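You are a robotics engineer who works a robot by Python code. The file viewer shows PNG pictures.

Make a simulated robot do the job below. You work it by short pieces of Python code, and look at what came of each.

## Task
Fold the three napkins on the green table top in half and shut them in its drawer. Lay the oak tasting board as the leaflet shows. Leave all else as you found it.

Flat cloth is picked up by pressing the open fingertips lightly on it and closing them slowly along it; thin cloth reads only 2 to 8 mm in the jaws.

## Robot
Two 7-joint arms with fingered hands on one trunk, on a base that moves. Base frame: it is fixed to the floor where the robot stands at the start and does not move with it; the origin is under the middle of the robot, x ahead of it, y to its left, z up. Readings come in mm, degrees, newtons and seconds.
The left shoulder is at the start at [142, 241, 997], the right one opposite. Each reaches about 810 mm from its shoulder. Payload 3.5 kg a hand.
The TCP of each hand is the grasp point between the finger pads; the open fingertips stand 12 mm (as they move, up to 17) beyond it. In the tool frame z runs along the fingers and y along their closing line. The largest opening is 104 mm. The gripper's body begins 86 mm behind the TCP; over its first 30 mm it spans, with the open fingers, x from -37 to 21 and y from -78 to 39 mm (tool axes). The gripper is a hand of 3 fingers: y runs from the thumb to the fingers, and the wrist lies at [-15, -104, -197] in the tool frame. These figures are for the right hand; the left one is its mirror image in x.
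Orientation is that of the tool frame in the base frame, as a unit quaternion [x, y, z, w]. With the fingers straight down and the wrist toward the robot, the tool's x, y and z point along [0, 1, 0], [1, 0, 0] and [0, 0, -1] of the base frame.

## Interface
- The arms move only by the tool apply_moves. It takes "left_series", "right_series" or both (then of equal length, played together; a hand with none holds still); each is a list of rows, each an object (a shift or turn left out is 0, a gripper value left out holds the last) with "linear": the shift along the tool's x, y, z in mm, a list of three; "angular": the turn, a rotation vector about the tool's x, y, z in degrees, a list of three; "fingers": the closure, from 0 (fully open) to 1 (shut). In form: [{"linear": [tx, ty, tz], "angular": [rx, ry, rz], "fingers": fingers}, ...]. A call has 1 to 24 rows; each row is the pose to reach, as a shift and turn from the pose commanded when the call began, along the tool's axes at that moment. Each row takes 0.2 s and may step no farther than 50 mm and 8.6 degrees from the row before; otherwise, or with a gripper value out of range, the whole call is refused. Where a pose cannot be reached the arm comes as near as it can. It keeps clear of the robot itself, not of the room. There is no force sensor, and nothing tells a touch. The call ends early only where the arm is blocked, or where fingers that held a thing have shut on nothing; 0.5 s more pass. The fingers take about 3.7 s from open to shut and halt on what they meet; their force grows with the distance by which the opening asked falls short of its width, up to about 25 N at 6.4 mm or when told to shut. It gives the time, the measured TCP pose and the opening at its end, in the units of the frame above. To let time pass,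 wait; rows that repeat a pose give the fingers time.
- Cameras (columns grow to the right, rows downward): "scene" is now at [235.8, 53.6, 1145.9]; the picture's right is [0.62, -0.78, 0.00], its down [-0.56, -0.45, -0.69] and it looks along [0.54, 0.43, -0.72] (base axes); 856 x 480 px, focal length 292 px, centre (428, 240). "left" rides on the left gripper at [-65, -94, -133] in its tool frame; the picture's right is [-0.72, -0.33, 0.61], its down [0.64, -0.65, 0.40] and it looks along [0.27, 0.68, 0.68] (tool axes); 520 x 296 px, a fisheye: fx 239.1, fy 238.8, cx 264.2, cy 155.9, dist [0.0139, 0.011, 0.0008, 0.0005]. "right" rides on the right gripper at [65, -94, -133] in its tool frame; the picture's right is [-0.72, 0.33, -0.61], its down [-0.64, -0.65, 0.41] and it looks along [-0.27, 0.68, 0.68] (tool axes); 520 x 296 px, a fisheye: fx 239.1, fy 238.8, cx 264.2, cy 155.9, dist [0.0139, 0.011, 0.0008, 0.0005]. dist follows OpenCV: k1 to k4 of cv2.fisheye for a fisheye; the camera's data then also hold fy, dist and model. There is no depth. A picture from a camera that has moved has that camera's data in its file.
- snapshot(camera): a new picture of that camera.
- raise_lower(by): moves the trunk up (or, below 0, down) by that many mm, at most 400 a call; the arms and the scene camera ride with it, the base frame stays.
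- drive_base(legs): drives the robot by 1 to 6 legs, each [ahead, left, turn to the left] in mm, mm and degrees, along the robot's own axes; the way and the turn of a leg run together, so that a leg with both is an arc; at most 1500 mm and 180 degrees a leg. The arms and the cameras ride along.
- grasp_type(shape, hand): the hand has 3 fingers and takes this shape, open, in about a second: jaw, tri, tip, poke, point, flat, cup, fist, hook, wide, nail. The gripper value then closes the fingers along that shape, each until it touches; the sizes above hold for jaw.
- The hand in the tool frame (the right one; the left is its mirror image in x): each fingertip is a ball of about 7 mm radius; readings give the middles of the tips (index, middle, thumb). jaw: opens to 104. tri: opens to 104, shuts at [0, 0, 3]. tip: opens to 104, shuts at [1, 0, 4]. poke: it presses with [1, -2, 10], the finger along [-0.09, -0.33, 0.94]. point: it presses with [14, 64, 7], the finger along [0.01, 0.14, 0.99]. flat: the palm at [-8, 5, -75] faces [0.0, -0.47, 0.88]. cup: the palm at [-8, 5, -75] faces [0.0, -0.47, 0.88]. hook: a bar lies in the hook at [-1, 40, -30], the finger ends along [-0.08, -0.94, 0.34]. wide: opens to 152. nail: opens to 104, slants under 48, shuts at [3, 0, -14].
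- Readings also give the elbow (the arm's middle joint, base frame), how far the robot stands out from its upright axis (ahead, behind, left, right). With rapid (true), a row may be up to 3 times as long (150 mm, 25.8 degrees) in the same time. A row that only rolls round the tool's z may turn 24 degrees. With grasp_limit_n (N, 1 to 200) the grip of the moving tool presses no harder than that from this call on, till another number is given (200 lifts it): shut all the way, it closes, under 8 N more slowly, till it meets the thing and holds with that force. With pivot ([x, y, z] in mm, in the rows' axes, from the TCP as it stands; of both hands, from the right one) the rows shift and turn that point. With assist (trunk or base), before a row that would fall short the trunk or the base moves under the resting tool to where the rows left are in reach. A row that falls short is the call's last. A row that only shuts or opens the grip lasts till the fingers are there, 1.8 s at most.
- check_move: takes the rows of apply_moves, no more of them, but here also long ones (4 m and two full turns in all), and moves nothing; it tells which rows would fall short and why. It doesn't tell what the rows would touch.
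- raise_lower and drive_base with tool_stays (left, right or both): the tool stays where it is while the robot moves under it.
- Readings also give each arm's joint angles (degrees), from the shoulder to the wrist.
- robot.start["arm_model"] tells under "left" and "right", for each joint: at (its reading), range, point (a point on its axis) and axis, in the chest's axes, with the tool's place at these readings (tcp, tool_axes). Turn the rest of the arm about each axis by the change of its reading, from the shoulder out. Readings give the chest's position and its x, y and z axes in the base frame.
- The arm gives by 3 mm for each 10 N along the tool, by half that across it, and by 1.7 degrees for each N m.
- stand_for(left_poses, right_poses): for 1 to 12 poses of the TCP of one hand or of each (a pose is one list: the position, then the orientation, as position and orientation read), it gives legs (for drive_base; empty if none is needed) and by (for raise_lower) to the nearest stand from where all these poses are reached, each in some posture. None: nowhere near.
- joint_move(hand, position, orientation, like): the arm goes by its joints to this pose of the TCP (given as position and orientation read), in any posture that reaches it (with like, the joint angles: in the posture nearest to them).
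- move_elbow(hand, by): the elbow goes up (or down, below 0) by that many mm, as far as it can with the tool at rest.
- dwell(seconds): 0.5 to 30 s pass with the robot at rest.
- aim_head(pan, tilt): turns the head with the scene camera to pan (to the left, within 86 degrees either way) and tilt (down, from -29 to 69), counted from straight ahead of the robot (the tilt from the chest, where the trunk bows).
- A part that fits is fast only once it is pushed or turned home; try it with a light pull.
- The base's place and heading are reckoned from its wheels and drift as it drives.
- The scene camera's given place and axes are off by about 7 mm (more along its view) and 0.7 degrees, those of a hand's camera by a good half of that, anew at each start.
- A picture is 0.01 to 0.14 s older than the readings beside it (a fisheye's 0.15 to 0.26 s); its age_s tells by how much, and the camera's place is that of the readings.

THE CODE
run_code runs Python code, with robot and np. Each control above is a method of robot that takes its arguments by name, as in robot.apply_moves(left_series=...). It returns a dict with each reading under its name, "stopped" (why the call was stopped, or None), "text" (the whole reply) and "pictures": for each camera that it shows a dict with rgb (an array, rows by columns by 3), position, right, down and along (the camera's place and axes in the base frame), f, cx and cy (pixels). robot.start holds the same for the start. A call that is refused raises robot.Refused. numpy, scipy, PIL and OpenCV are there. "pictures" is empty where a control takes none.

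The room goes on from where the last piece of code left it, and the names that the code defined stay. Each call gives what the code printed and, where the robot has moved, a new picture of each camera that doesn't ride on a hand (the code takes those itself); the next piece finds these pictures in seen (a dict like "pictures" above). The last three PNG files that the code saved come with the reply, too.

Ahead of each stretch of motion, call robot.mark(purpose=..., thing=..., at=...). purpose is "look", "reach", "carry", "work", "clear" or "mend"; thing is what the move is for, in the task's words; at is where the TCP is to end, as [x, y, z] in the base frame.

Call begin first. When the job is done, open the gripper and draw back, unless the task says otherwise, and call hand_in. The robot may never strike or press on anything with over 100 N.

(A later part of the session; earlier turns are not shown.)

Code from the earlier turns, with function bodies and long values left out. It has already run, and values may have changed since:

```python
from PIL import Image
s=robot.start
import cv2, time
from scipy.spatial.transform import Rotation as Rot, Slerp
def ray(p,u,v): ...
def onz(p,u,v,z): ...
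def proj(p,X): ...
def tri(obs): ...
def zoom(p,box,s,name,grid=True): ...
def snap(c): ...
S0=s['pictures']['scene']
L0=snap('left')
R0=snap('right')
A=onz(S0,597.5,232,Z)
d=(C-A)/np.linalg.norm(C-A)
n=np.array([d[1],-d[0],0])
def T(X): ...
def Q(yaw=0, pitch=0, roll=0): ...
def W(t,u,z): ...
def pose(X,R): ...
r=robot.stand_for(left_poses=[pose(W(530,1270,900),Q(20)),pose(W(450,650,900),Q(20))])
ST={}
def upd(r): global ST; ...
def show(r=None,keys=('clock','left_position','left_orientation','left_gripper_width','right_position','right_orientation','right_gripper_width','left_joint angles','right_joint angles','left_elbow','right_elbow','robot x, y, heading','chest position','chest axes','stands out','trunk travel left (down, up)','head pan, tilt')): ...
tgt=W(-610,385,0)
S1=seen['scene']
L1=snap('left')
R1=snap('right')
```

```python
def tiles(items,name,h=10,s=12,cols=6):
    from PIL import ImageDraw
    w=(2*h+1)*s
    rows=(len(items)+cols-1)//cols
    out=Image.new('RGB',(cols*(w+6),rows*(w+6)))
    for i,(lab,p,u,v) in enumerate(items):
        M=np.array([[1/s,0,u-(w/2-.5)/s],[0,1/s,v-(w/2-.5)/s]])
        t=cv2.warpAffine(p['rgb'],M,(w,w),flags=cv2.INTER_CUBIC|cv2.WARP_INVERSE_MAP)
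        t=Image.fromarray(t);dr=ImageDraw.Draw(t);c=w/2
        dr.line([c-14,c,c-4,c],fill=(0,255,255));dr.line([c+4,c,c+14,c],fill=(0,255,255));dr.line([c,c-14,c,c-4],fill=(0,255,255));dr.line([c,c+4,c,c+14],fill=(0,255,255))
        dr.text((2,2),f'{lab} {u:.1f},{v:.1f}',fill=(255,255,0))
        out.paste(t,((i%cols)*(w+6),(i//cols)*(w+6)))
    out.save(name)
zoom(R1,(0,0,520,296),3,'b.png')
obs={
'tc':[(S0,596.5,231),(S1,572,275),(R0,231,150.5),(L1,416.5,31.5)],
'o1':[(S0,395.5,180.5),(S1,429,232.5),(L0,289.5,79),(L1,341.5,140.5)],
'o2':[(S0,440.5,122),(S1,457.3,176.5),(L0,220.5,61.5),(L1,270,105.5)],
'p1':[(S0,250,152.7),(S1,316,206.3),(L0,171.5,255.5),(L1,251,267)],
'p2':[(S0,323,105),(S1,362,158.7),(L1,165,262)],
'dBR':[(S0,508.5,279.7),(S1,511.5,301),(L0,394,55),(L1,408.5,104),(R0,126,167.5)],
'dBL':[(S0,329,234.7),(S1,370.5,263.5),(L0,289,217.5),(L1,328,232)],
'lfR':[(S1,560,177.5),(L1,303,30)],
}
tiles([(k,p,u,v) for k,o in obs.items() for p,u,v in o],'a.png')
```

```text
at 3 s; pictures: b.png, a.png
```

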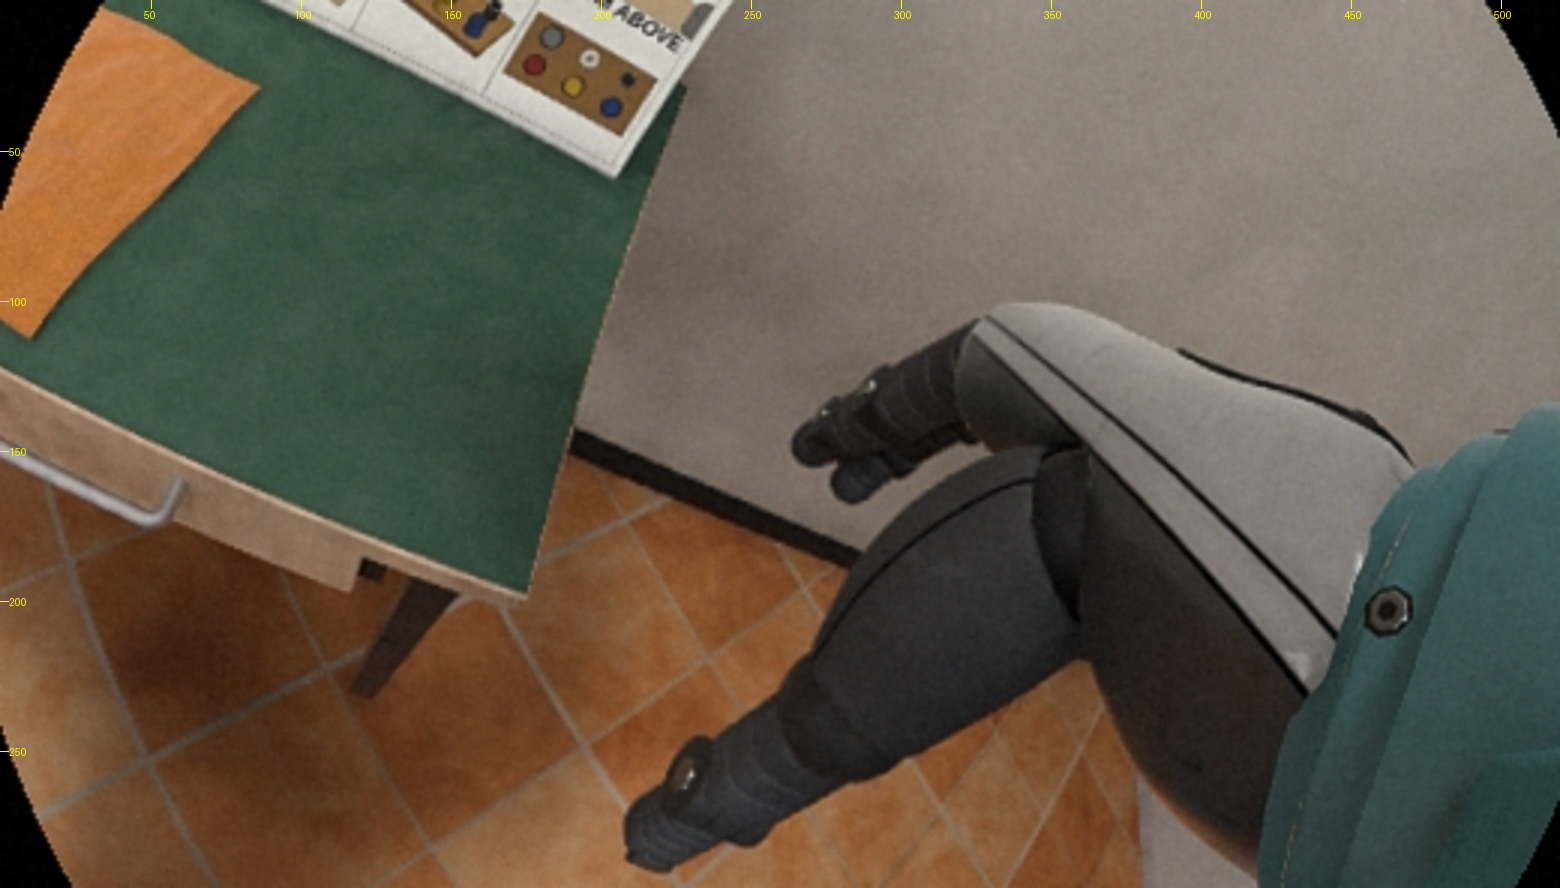

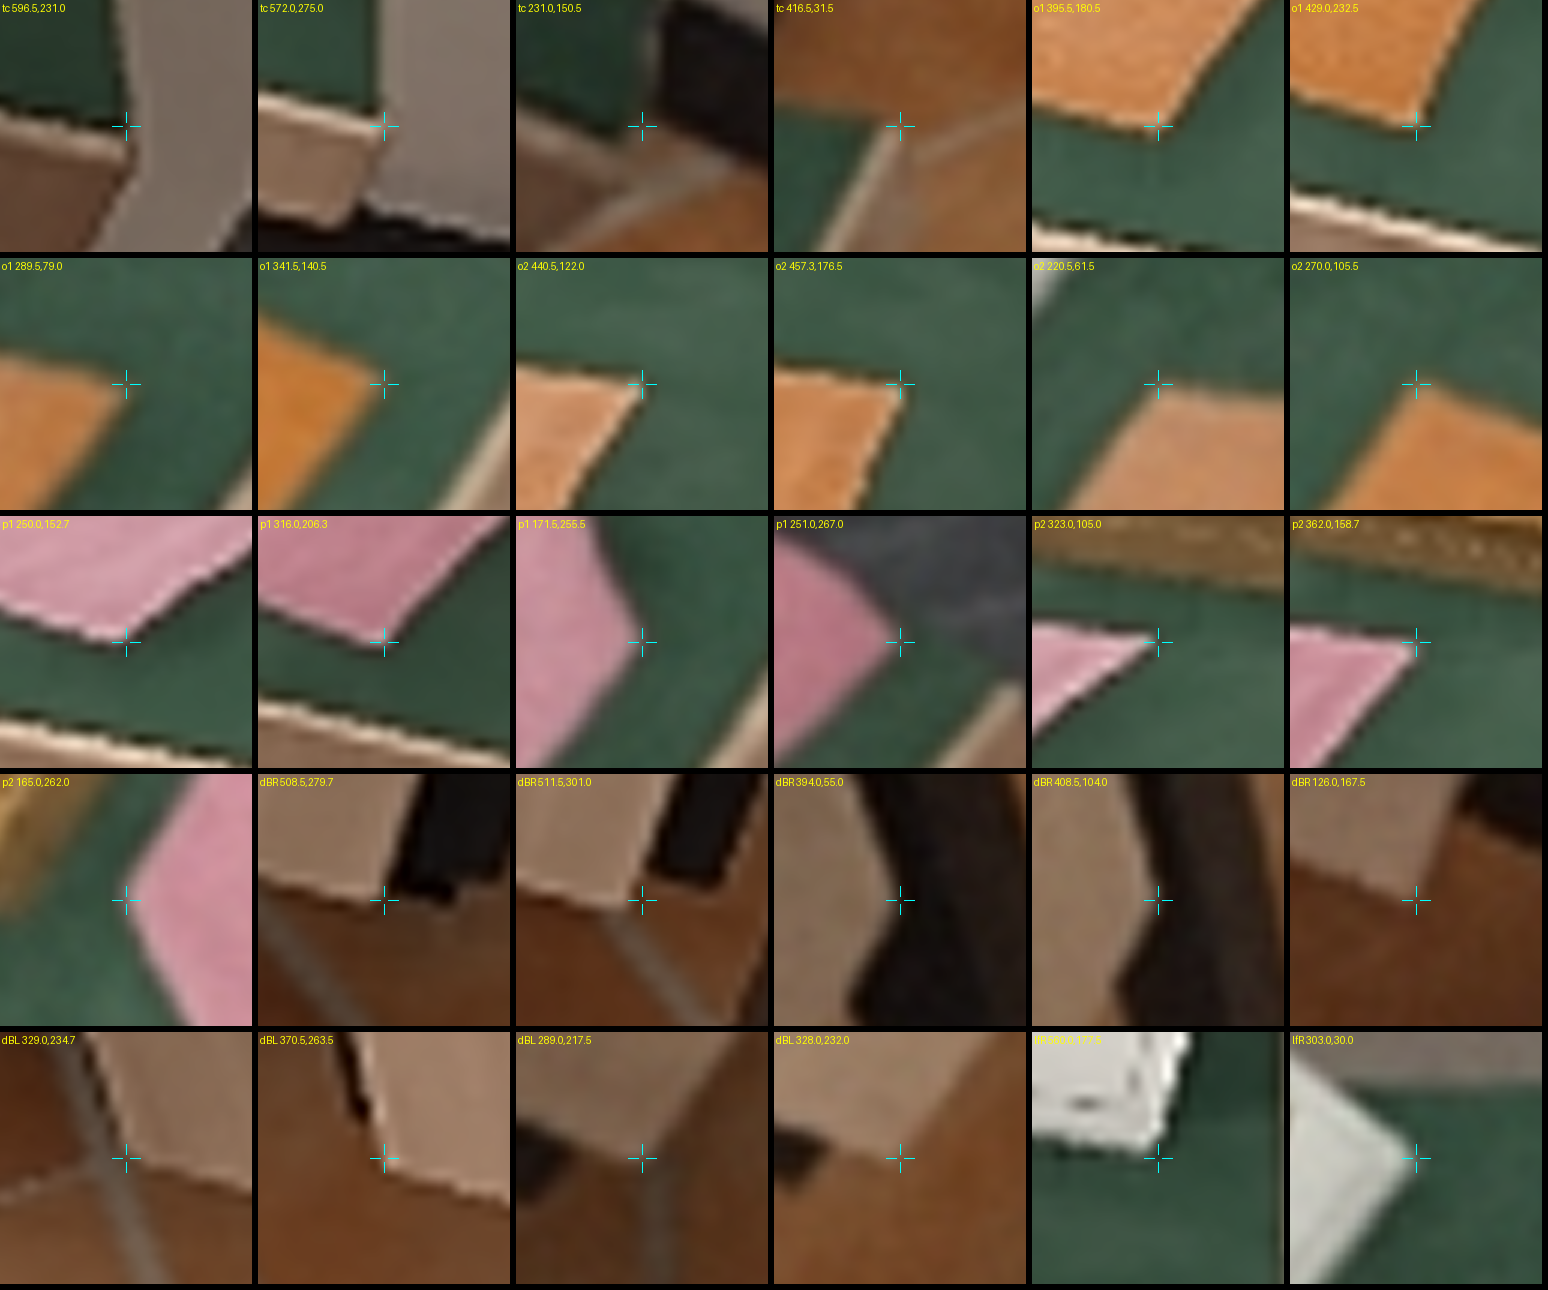

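```python
def tips(r,h):
    R=Rot.from_quat(r[h+'_orientation']);return R.apply(np.array(r[h+'_fingertips']))+r[h+'_position']
ST1=ST
it=[]
for lab,p,r,h in [('S0L',S0,s,'left'),('S0R',S0,s,'right'),('S1L',S1,ST1,'left'),('S1R',S1,ST1,'right'),('L1',L1,ST1,'left'),('R1',R1,ST1,'right')]:
    for i,X in enumerate(tips(r,h)):
        u,v=proj(p,X);it.append((lab+str(i),p,u,v))
tiles(it,'a.png',h=16,s=8)
```

```text
at 3 s; pictures: a.png
```

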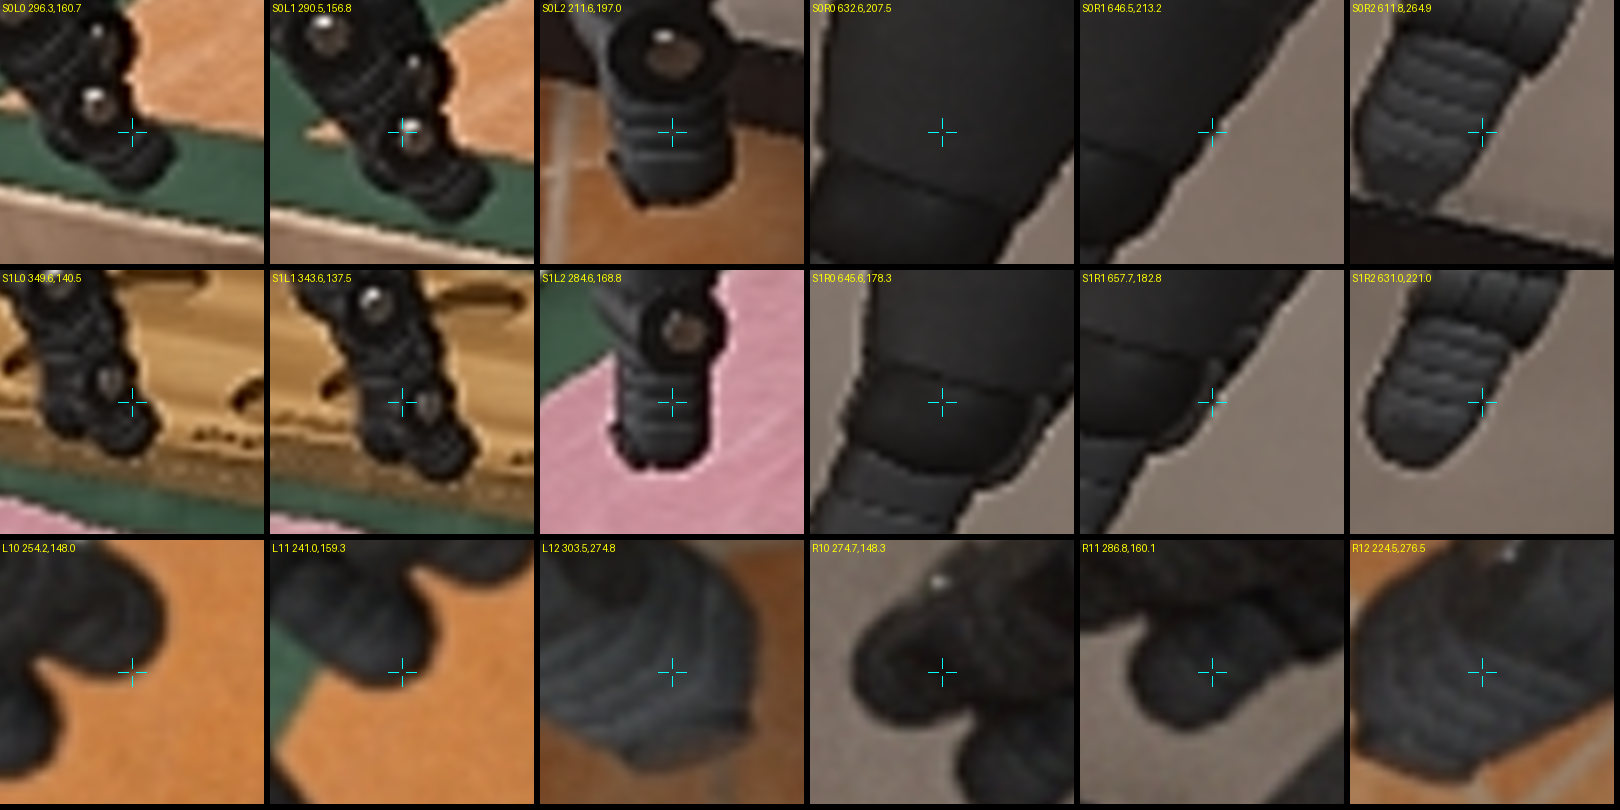

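```python
from scipy.optimize import least_squares
for p,c in [(S0,'scene'),(S1,'scene'),(L0,'left'),(L1,'left'),(R0,'right'),(R1,'right')]: p['cam']=c
CAL={c:np.zeros(6) for c in('scene','left','right')}
def cor(p,x=None):
    x=CAL[p['cam']] if x is None else x
    q=p.get('raw',p)
    M=np.array([q['right'],q['down'],q['along']]).T
    U,_,Vt=np.linalg.svd(M);M=U@Vt
    M2=M@Rot.from_rotvec(np.radians(x[3:])).as_matrix()
    o=dict(q);o.update(position=np.array(q['position'])+M@x[:3],right=M2[:,0],down=M2[:,1],along=M2[:,2],raw=q);return o
obs={
'tc':[(S0,596.8,232.3),(S1,571.5,274.3),(R0,229.5,152),(L1,415.3,31),(R1,175.3,198)],
'o1':[(S0,395.7,181.3),(S1,429,232.8),(L0,289.5,79.3),(L1,341.3,140.3),(R1,10.3,112.7)],
'o2':[(S0,440.7,122),(S1,457.6,176.5),(L0,220.5,61.5),(L1,270,105.3),(R1,86.5,28.7)],
'p1':[(S0,249.7,152.7),(S1,316,206.6),(L0,171.5,255.5),(L1,251,267)],
'p2':[(S0,323,104.7),(S1,362.2,159),(L1,165,262)],
'dBR':[(S0,508.3,280),(S1,510.3,301.7),(L0,394,55),(L1,408.5,104),(R0,126,167.5),(R1,116,197)],
'dBL':[(S0,329.5,235),(S1,370.7,264.3),(L0,289,218),(L1,328,233)],
'lfR':[(S1,560,177.3),(L1,303,30),(R1,204.7,59)],
}
known=[(S0,tips(s,'left')[0],296.5,163.3,1.2),(S0,tips(s,'left')[1],289.3,159.3,1.5),(S0,tips(s,'left')[2],211.6,199.5,2.5),(S0,tips(s,'right')[2],604.5,266.5,2.5),
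(S1,tips(ST1,'left')[0],348.3,143,1.2),(S1,tips(ST1,'left')[1],342.6,140.5,1.5),(S1,tips(ST1,'left')[2],283.3,171.3,2.5),(S1,tips(ST1,'right')[2],623.5,223,2),
(L1,tips(ST1,'left')[0],251,141.8,1.2),(L1,tips(ST1,'left')[1],238.3,154.3,1.2),(R1,tips(ST1,'right')[0],270.7,148,1.2),(R1,tips(ST1,'right')[1],283.7,160.3,1.2)]
def bundle(obs,known,planar=(),verbose=True):
    keys=list(obs);X0=[tri(obs[k])[0] for k in keys]
    cams=['scene','left','right']
    sig={'scene':np.array([4,4,7,.45,.45,.45]),'left':np.array([2.5,2.5,3.5,.28,.28,.28]),'right':np.array([2.5,2.5,3.5,.28,.28,.28])}
    def f(x):
        cal={c:x[6*i:6*i+6] for i,c in enumerate(cams)};P=x[18:].reshape(-1,3);r=[cal[c]/sig[c] for c in cams]
        cache={}
        def cc(p):
            if id(p) not in cache: cache[id(p)]=cor(p,cal[p['cam']])
            return cache[id(p)]
        for k,X in zip(keys,P):
            for p,u,v in obs[k]: r.append((proj(cc(p),X)-[u,v])/0.6)
        for p,X,u,v,sg in known: r.append((proj(cc(p),X)-[u,v])/sg)
        if planar:
            zs=np.array([P[keys.index(k)][2] for k in planar]);r.append((zs-zs.mean())/1.5)
        return np.concatenate(r)
    o=least_squares(f,np.concatenate([np.zeros(18),np.ravel(X0)]))
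    cov=np.linalg.inv(o.jac.T@o.jac);sd=np.sqrt(np.diag(cov))
    cal={c:o.x[6*i:6*i+6] for i,c in enumerate(cams)};P=dict(zip(keys,o.x[18:].reshape(-1,3)))
    if verbose:
        print('cost',o.cost,len(o.fun))
        for i,c in enumerate(cams): print(c,np.round(cal[c],2).tolist(),np.round(sd[6*i:6*i+6],2).tolist())
        for i,k in enumerate(keys): print(k,P[k],sd[18+3*i:21+3*i],[np.round(proj(cor(p,cal[p['cam']]),P[k])-[u,v],1).tolist() for p,u,v in obs[k]])
        print([np.round(proj(cor(p,cal[p['cam']]),X)-[u,v],1).tolist() for p,X,u,v,sg in known])
    return cal,P
cal,P=bundle(obs,known,planar=('tc','o1','o2','p1','p2'))
```

```text
cost 2993.640209723354 117
scene [35.84, 17.97, -8.9, 2.17, -2.72, -0.66] [1.65, 1.36, 1.17, 0.13, 0.15, 0.12]
left [-6.13, 17.14, 14.4, 2.99, 1.36, 1.13] [0.88, 0.88, 1.59, 0.15, 0.15, 0.13]
right [5.74, 0.13, -3.28, -0.19, -0.64, -0.2] [1.0, 0.93, 1.88, 0.18, 0.19, 0.14]
tc [638.6  45.2 847.3] [1.8 0.8 1.7] [[-3.3, -2.4], [2.7, 4.0], [1.8, 0.9], [-3.6, 1.5], [-0.2, 1.1]]
o1 [548.1 370.2 847.5] [1.5 1.  1.3] [[-1.4, -0.9], [2.0, 2.0], [-0.1, -0.9], [0.6, 2.7], [1.4, -1.0]]
o2 [780.8 443.3 858.6] [2.4 1.5 1.6] [[2.1, 1.7], [4.9, 4.8], [-3.4, 1.1], [-0.6, 4.5], [-0.1, 0.1]]
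p1 [435.7 666.3 856.1] [1.6 2.3 1.5] [[7.6, -1.0], [7.5, 1.2], [-3.9, 4.7], [2.8, 6.8]]
p2 [721.5 942.2 819.8] [3.6 4.7 2. ] [[-14.7, -1.7], [-15.0, -6.9], [9.4, -27.3]]
dBR [616.8 144.4 670.3] [1.9 1.  2.5] [[-1.8, 0.1], [2.6, 4.5], [-2.8, -2.3], [-1.3, 0.9], [-0.6, -0.6], [-0.2, 0.8]]
dBL [474.8 536.5 678.4] [1.9 2.  2.9] [[1.4, -4.1], [4.3, 0.3], [0.3, 1.7], [2.4, 3.7]]
lfR [921.6 201.5 893.8] [5.  1.6 3.3] [[3.1, 1.2], [-1.1, -0.5], [-2.7, -1.0]]
[[-2.0, -0.9], [0.4, -0.3], [1.3, -5.0], [-13.2, -5.7], [-1.1, 1.5], [-0.6, 1.3], [0.1, -1.3], [-6.5, -3.0], [3.9, -2.5], [2.4, -2.1], [0.2, -0.5], [-0.7, -1.1]]
at 3 s; pictures: none, as the robot has not moved
```

```python
obs['p2']=obs['p2'][:2]
obs['p3']=[(S0,245,94),(S1,296.5,146.5),(L1,165,262)]
cal,P=bundle(obs,known,planar=('tc','o1','o2','p1','p2','p3'))
```

```text
cost 13.952449548612393 122
scene [3.58, -1.14, -6.62, 0.16, 0.05, 0.06] [1.6, 1.34, 1.16, 0.13, 0.14, 0.12]
left [2.03, 4.26, 4.75, -0.16, 0.1, -0.18] [0.92, 0.92, 1.63, 0.15, 0.15, 0.13]
right [3.17, -0.58, -2.26, -0.18, -0.06, 0.12] [1.0, 0.92, 1.91, 0.18, 0.19, 0.14]
tc [646.6  45.6 838.6] [1.9 0.9 1.8] [[-0.1, -0.5], [0.2, 0.0], [0.3, 0.0], [0.4, 0.0], [-0.5, 0.0]]
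o1 [551.4 374.2 841.2] [1.6 1.  1.5] [[0.6, -0.0], [0.1, -0.2], [0.3, 0.4], [-0.0, 0.2], [-0.2, -0.2]]
o2 [801.3 457.8 841.1] [2.7 1.7 1.7] [[0.4, 0.1], [0.2, 0.3], [-0.2, 0.3], [0.0, 0.2], [-0.0, -0.1]]
p1 [438.1 684.9 840.1] [1.7 2.5 1.7] [[-0.1, 0.0], [-0.0, -0.1], [0.2, -0.1], [-0.1, 0.0]]
p2 [691.  771.2 840.1] [3.6 4.5 2. ] [[-0.2, 0.1], [0.2, -0.2]]
dBR [629.5 145.9 647.8] [2.1 1.  2.8] [[-0.4, 0.2], [-0.3, 0.2], [-0.2, -0.2], [-0.0, -0.2], [0.2, -0.2], [0.2, 0.2]]
dBL [481.7 552.6 646. ] [2.2 2.4 3.6] [[-0.1, -0.0], [-0.1, 0.1], [0.2, 0.2], [-0.3, -0.5]]
lfR [1003.   209.5  838. ] [6.8 1.8 4.5] [[-0.1, -0.2], [-0.2, -0.1], [0.0, 0.4]]
p3 [ 602.8 1016.4  839.4] [3.1 5.2 2. ] [[-0.5, -0.4], [0.6, 0.3], [-0.0, -0.1]]
[[-0.9, 0.3], [0.6, 0.5], [0.7, 0.2], [-0.2, -0.4], [-0.1, 0.5], [-0.3, 0.0], [0.8, 0.4], [0.6, -0.1], [0.3, 0.4], [-0.5, -0.4], [0.6, 0.2], [-0.3, -0.4]]
at 3 s; pictures: none, as the robot has not moved
```

```python
CAL.update(cal);ZT=839
S0c,S1c,L0c,L1c,R0c,R1c=[cor(p) for p in (S0,S1,L0,L1,R0,R1)]
A=P['tc'].copy();A[2]=ZT
pts=[onz(S1c,*uv,ZT) for uv in [(141,172.3),(300,210.3),(446,244.5)]]+[onz(S0c,*uv,ZT) for uv in [(300,171),(40,119)]]
for X in pts: print(X,np.degrees(np.arctan2(*(X-A)[1::-1]))-90)
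hd=np.radians(20.0);n=np.array([np.cos(hd),np.sin(hd),0]);d=np.array([-np.sin(hd),np.cos(hd),0])
def snap(c):
    r=robot.snapshot(camera=c);p=r['pictures'][c];p['cam']=c;return cor(p)
def scene():
    p=dict(seen['scene']);p['cam']='scene';return cor(p)
for k in P: print(k,T(P[k]))
h={'hR':[(S0c,440,240.5),(S1c,463.5,275.5),(L0c,364,71),(L1c,389,129),(R0c,32,116),(R1c,52,173)],
'hL':[(S0c,367,222.5),(S1c,406.5,261),(L0c,314.5,144.5),(L1c,354.5,183)],
'fR':[(S0c,448.3,228.3),(L0c,349,66),(R0c,49,97.5),(L1c,379,121.5),(R1c,59.5,161.5)],
'fL':[(S0c,374,211.5),(L0c,301,138),(L1c,344,178.5)]}
for k,o in h.items():
    X,e=tri(o);print(k,X,T(X),e)
tiles([(k,p,u,v) for k,o in h.items() for p,u,v in o],'a.png',h=14,s=9)
```

```text
[ 197.1 1264.8  839. ] 20.2387901650241
[401.3 706.9 839. ] 20.349365337329957
[546.2 317.6 839. ] 20.25628581296587
[463.5 545.1 839. ] 20.131666836342134
[ 200.3 1250.7  839. ] 20.320186067992168
tc [  0.    0.  838.6]
o1 [ 22.9 341.3 841.2]
o2 [286.3 334.4 841.1]
p1 [ 22.8 672.1 840.1]
p2 [289.9 666.7 840.1]
dBR [ 18.2 100.1 647.8]
dBL [ 18.4 532.8 646. ]
lfR [390.9  32.1 838. ]
p3 [290.8 927.2 839.4]
hR [549.  266.3 755.3] [-16.2 240.7 755.3] [array([1.2, 0.4]), array([-2.1, -0.3]), array([-0.2, -0.2]), array([ 0.3, -0.8]), array([1.3, 0.7]), array([-0.3, -0.2])]
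hL [498.2 411.3 755.1] [-14.4 394.4 755.1] [array([0.8, 0.3]), array([-0.6, -0.8]), array([ 0.9, -0.4]), array([-0. ,  0.5])]
fR [579.5 272.9 758.4] [ 14.7 236.6 758.4] [array([-0.4,  1.1]), array([ 1. , -1.1]), array([-0.7,  0.6]), array([-0. ,  0.3]), array([ 0.3, -2.3])]
fL [525.9 423.8 757.7] [ 15.9 396.6 757.7] [array([-0.7,  0.7]), array([ 0.2, -0.2]), array([-0.5, -0.7])]
at 3 s; pictures: a.png
```

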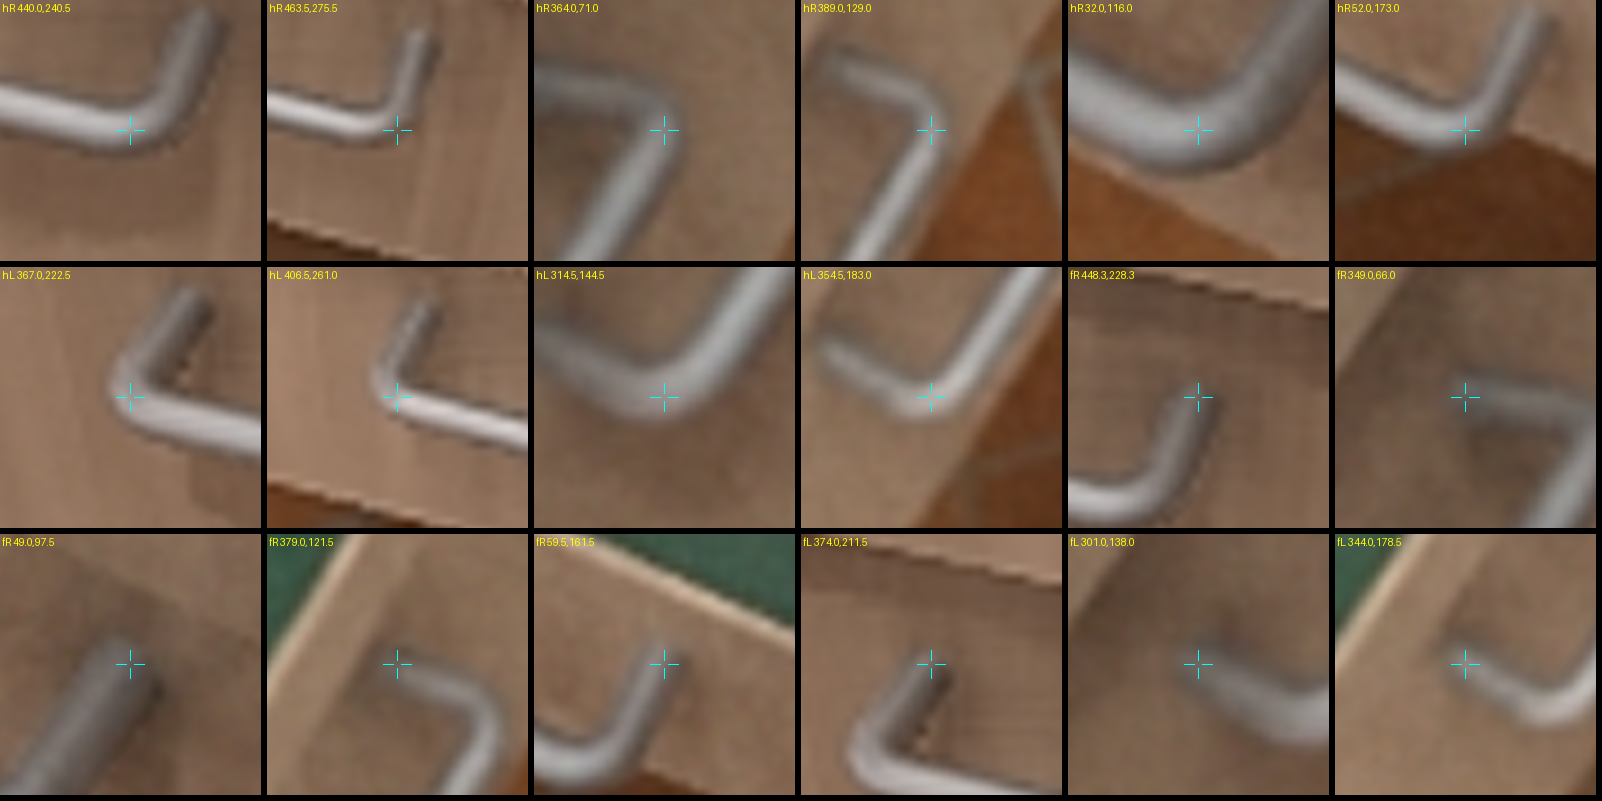

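```python
HD=20.25
def setframe(A_,hdeg):
    global A,n,d,HD
    A=np.array(A_,float);HD=hdeg;h=np.radians(hdeg);n=np.array([np.cos(h),np.sin(h),0]);d=np.array([-np.sin(h),np.cos(h),0])
setframe(A,20.25)
from scipy.interpolate import PchipInterpolator, CubicHermiteSpline
RD=Rot.from_matrix(np.array([[0,1,0],[1,0,0],[0,0,-1]],float).T)
def Q(yaw=0,pitch=0,roll=0):
    # yaw about base z; pitch>0 tips the fingers forward; roll>0 tips the fingers to the left
    return Rot.from_euler('z',yaw,degrees=True)*Rot.from_euler('y',-pitch,degrees=True)*Rot.from_euler('x',roll,degrees=True)*RD
def meas(h): return np.array(ST[h+'_position'],float),Rot.from_quat(ST[h+'_orientation'])
def row(P0,R0,X,R,f=None):
    o={'linear':[float(v) for v in R0.inv().apply(np.array(X)-P0)],'angular':[float(v) for v in np.degrees((R0.inv()*R).as_rotvec())]}
    if f is not None:o['fingers']=float(np.clip(f,0,1))
    return o
def chk(left=None,right=None):
    kw={}
    for h,w in(('left',left),('right',right)):
        if w: P0,R0=meas(h);kw[h+'_series']=[row(P0,R0,x[0],x[1]) for x in w]
    r=robot.check_move(**kw);return r
for bt,bu in [(-520,570),(-600,500),(-650,460)]:
    w=[(np.array([t-bt,u-bu,z]),Q(0,50)) for t,u,z in [(-90,300,820),(-16,300,756),(-120,300,756),(-220,300,756),(-270,300,756),(-320,300,756),(-360,300,790)]]
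    r=chk(right=w);print(bt,bu,r['text'])
# probe how far the trunk stands out
for z in (650,750,850):
    w=[(np.array([x,0,z]),Q(90,0)) for x in (400,300,250,220,200,180,160,140,120)]
    r=chk(right=w);print(z,r['text'])
```

```text
-520 570 every row is in reach
right fingertips at the last pose, as now bent (base frame): [[199.0, -264.0, 833.0], [201.0, -281.0, 834.0], [123.0, -270.0, 744.0]]
-600 500 every row is in reach
right fingertips at the last pose, as now bent (base frame): [[279.0, -194.0, 834.0], [281.0, -211.0, 834.0], [203.0, -200.0, 744.0]]
-650 460 every row is in reach
right fingertips at the last pose, as now bent (base frame): [[329.0, -154.0, 834.0], [331.0, -171.0, 834.0], [254.0, -160.0, 744.0]]
650 right hand would fall short: row 9 (row 9: the arm would meet the robot's body; short by 21.0 mm and 0.0 degrees; the last pose is in reach with the trunk moved by -50.0 mm; with assist the robot looks for a place from which the rows are in reach)
right fingertips at the last pose, as now bent (base frame): [[114.0, 58.0, 648.0], [131.0, 59.0, 647.0], [120.0, -59.0, 649.0]]
750 right hand would fall short: row 8, 9 (row 8: the arm would meet the robot's body; short by 14.0 mm and 0.0 degrees; the last pose is in reach with the trunk moved by 50.0 mm; with assist the robot looks for a place from which the rows are in reach)
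right fingertips at the last pose, as now bent (base frame): [[114.0, 58.0, 748.0], [131.0, 59.0, 747.0], [120.0, -59.0, 749.0]]
850 right hand would fall short: row 4, 5, 6, 7, 8, 9 (row 4: the arm would meet the robot's body; short by 14.0 mm and 0.0 degrees; the last pose is in reach with the trunk moved by 150.0 mm; with assist the robot looks for a place from which the rows are in reach)
right fingertips at the last pose, as now bent (base frame): [[114.0, 58.0, 848.0], [131.0, 59.0, 847.0], [120.0, -59.0, 849.0]]
at 3 s; pictures: scene
```

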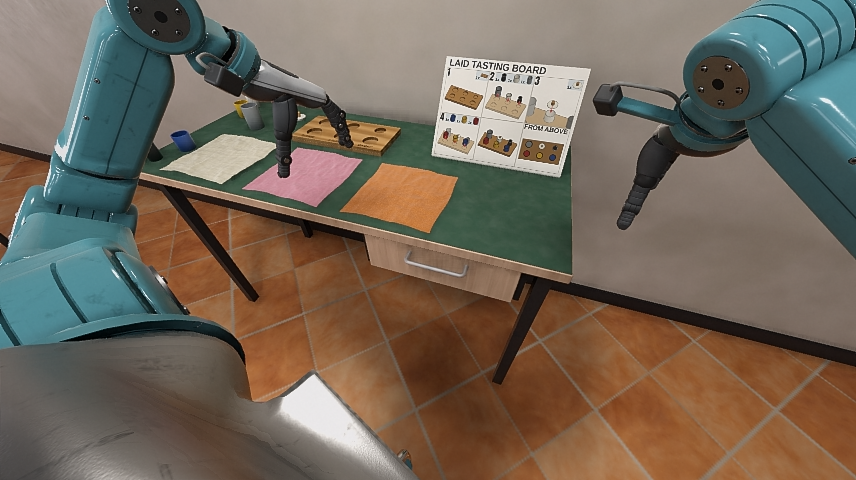

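```python
for bt,bu in [(-540,480),(-520,500),(-520,460)]:
    w=[(np.array([t-bt,u-bu,z]),Q(0,50)) for t,u,z in [(-90,295,820),(-16,295,756),(-120,295,756),(-220,295,756),(-270,295,756),(-320,295,756),(-350,295,790),(-330,295,900)]]
    r=chk(right=w);print(bt,bu,r['text'].split('\n')[0])
    pts=[(155,470,950,0),(155,470,848,0),(155,470,1000,0),(-200,320,1000,0),(-220,320,790,0),(-120,320,690,-30),(-120,320,950,-10)]
    r=chk(left=[(np.array([t-bt,u+105-bu,z]),Q(0,p)) for t,u,z,p in pts],right=[(np.array([t-bt,u-105-bu,z]),Q(0,p)) for t,u,z,p in pts]);print(r['text'])
```

```text
-540 480 right hand would fall short: row 8 (row 8: the arm would meet the robot's body; short by 9.0 mm and 0.0 degrees; the last pose is in reach with the trunk moved by 50.0 mm; with assist the robot looks for a place from which the rows are in reach)
left hand would fall short: row 5 (row 5: the arm would meet the robot's body; short by 144.0 mm and 0.0 degrees; another posture of the arm reaches the last pose; with assist the robot looks for a place from which the rows are in reach)
right hand would fall short: row 4, 5 (row 4: joint 4 at its end (1 is at the shoulder); short by 72.0 mm and 0.0 degrees; another posture of the arm reaches the last pose; with assist the robot looks for a place from which the rows are in reach)
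left fingertips at the last pose, as now bent (base frame): [[477.0, -60.0, 937.0], [478.0, -43.0, 936.0], [362.0, -54.0, 958.0]]
right fingertips at the last pose, as now bent (base frame): [[476.0, -259.0, 938.0], [477.0, -276.0, 937.0], [361.0, -265.0, 959.0]]
-520 500 every row is in reach
left hand would fall short: row 1, 2, 3, 4, 5, 6, 7 (row 1: joint 1, 2 at its end (1 is at the shoulder); short by 120.0 mm and 0.0 degrees; another posture of the arm reaches the last pose; with assist the robot looks for a place from which the rows are in reach)
right hand would fall short: row 4, 5, 6 (row 4: joint 4 at its end (1 is at the shoulder); short by 93.0 mm and 0.0 degrees; another posture of the arm reaches the last pose; with assist the robot looks for a place from which the rows are in reach)
left fingertips at the last pose, as now bent (base frame): [[457.0, -80.0, 937.0], [458.0, -63.0, 936.0], [342.0, -74.0, 958.0]]
right fingertips at the last pose, as now bent (base frame): [[456.0, -279.0, 938.0], [457.0, -296.0, 937.0], [341.0, -285.0, 959.0]]
-520 460 right hand would fall short: row 8 (row 8: the arm would meet the robot's body; short by 22.0 mm and 0.0 degrees; the last pose is in reach with the trunk moved by 50.0 mm; with assist the robot looks for a place from which the rows are in reach)
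left hand would fall short: row 5, 6 (row 5: the arm would meet the robot's body; short by 206.0 mm and 0.0 degrees; another posture of the arm reaches the last pose; with assist the robot looks for a place from which the rows are in reach)
right hand would fall short: row 4, 5, 6 (row 4: joint 4 at its end (1 is at the shoulder); short by 94.0 mm and 0.0 degrees; another posture of the arm reaches the last pose; with assist the robot looks for a place from which the rows are in reach)
left fingertips at the last pose, as now bent (base frame): [[457.0, -40.0, 937.0], [458.0, -23.0, 936.0], [342.0, -34.0, 958.0]]
right fingertips at the last pose, as now bent (base frame): [[456.0, -239.0, 938.0], [457.0, -256.0, 937.0], [341.0, -245.0, 959.0]]
at 3 s; pictures: scene
```

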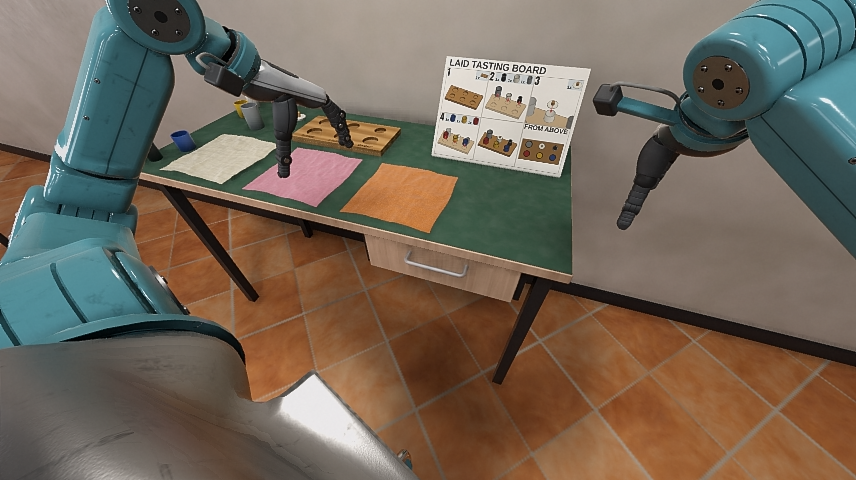

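```python
def base():
    return np.array(ST['robot x, y, heading'],float)
def legto(X,hdeg):
    x,y,h=base();th=np.radians(hdeg-h);c,s_=np.cos(np.radians(h)),np.sin(np.radians(h))
    dx,dy=X[0]-x,X[1]-y;v=np.array([c*dx+s_*dy,-s_*dx+c*dy])
    if abs(th)>1e-4:
        V=np.array([[np.sin(th),-(1-np.cos(th))],[1-np.cos(th),np.sin(th)]])/th;v=np.linalg.solve(V,v)
    return [float(v[0]),float(v[1]),float(np.degrees(th))]
def baseT():
    b=base();return np.append(T(np.array([b[0],b[1],0]))[:2],b[2]-HD)
leg=legto(W(-540,480,0),HD);print(leg)
upd(robot.drive_base(legs=[leg]));print(baseT())
upd(robot.aim_head(pan=0,tilt=48));show()
```

```text
[29.480542699648133, 313.0704827866314, 20.15]
[-535.4  486.7   -0.8]
clock 6.8
left_position [163.1, 852.7, 1124.1]
left_orientation [0.578, 0.816, 0.0, 0.001]
left_gripper_width 103.7
right_position [502.4, 527.0, 1108.4]
right_orientation [0.578, 0.816, -0.001, -0.001]
right_gripper_width 103.7
left_joint angles [-0.5, 69.9, 51.8, 127.4, 81.8, -102.4, 21.4]
right_joint angles [91.1, 1.6, -60.4, 80.7, 41.3, -103.2, 61.2]
left_elbow [-132.0, 842.0, 1117.0]
right_elbow [397.0, 228.0, 1182.0]
robot x, y, heading [-24.2, 317.3, 19.5]
chest position [19.6, 332.3, 1203.9]
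chest axes [[0.9355, 0.3288, -0.129], [-0.3316, 0.9434, 0.0], [0.1217, 0.0428, 0.9916]]
stands out [640.0, 240.0, 600.0, 300.0]
trunk travel left (down, up) [-298.0, 456.0]
head pan, tilt [0.0, 48.0]
at 7 s; pictures: scene
```

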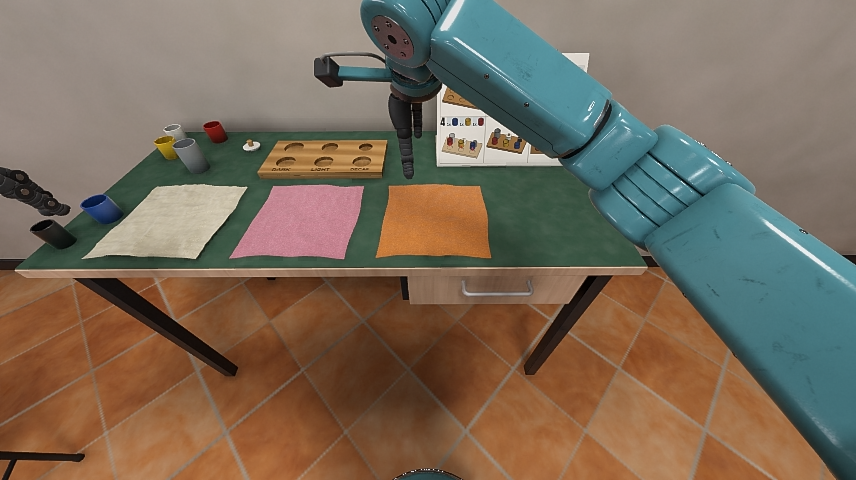

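```python
from PIL import ImageDraw
def top(p,z,tr,ur,sc,name=None,grid=50,marks=()):
    ts=np.arange(tr[1],tr[0],-1/sc);us=np.arange(ur[1],ur[0],-1/sc)
    TT,UU=np.meshgrid(ts,us,indexing='ij')
    X=(A*[1,1,0]+[0,0,z])[None]+TT.reshape(-1,1)*n+UU.reshape(-1,1)*d
    uv=proj(p,X).reshape(TT.shape+(2,)).astype(np.float32)
    im=cv2.remap(p['rgb'],uv[...,0],uv[...,1],cv2.INTER_CUBIC)
    if name:
        I=Image.fromarray(im);dr=ImageDraw.Draw(I,'RGBA')
        for t in range(int(np.ceil(tr[0]/grid))*grid,int(tr[1]),grid):
            y=(tr[1]-t)*sc;dr.line([0,y,I.width,y],fill=(255,255,255,60));dr.text((2,y),str(t),fill=(255,255,0))
        for u in range(int(np.ceil(ur[0]/grid))*grid,int(ur[1]),grid):
            x=(ur[1]-u)*sc;dr.line([x,0,x,I.height],fill=(255,255,255,60));dr.text((x+2,2),str(u),fill=(255,255,0))
        for m in marks:
            x,y=(ur[1]-m[1])*sc,(tr[1]-m[0])*sc;r=(m[2] if len(m)>2 else 2)*sc;dr.ellipse([x-r,y-r,x+r,y+r],outline=(0,255,255))
        I.save(name)
    return im
S2=scene()
top(S2,ZT,(-60,640),(-50,1450),1.2,'a.png')
for uv in [(83,457),(0,455),(10,470)]: print(T(onz(S2,*uv,10)))
for k,uv in dict(tc=(647,266.5),tl=(15,268.5),o1=(492,258.3),o2=(480,185.5),p1=(344.5,259),p2=(364,186.5)).items(): print(k,T(onz(S2,*uv,ZT)))
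L2=snap('left');zoom(L2,(0,0,520,296),3,'b.png')
zoom(S2,(20,110,400,270),4.5,'c.png')
```

```text
[-233.5 1759.4   10. ]
[-222.4 2073.4   10. ]
[-267.7 1994.6   10. ]
tc [ -4.2  -8.  839. ]
tl [  13.  1378.8  839. ]
o1 [ 24.4 329.6 839. ]
o2 [290.5 320.6 839. ]
p1 [ 27.8 661.9 839. ]
p2 [291.2 652.4 839. ]
at 7 s; pictures: a.png, b.png, c.png
```

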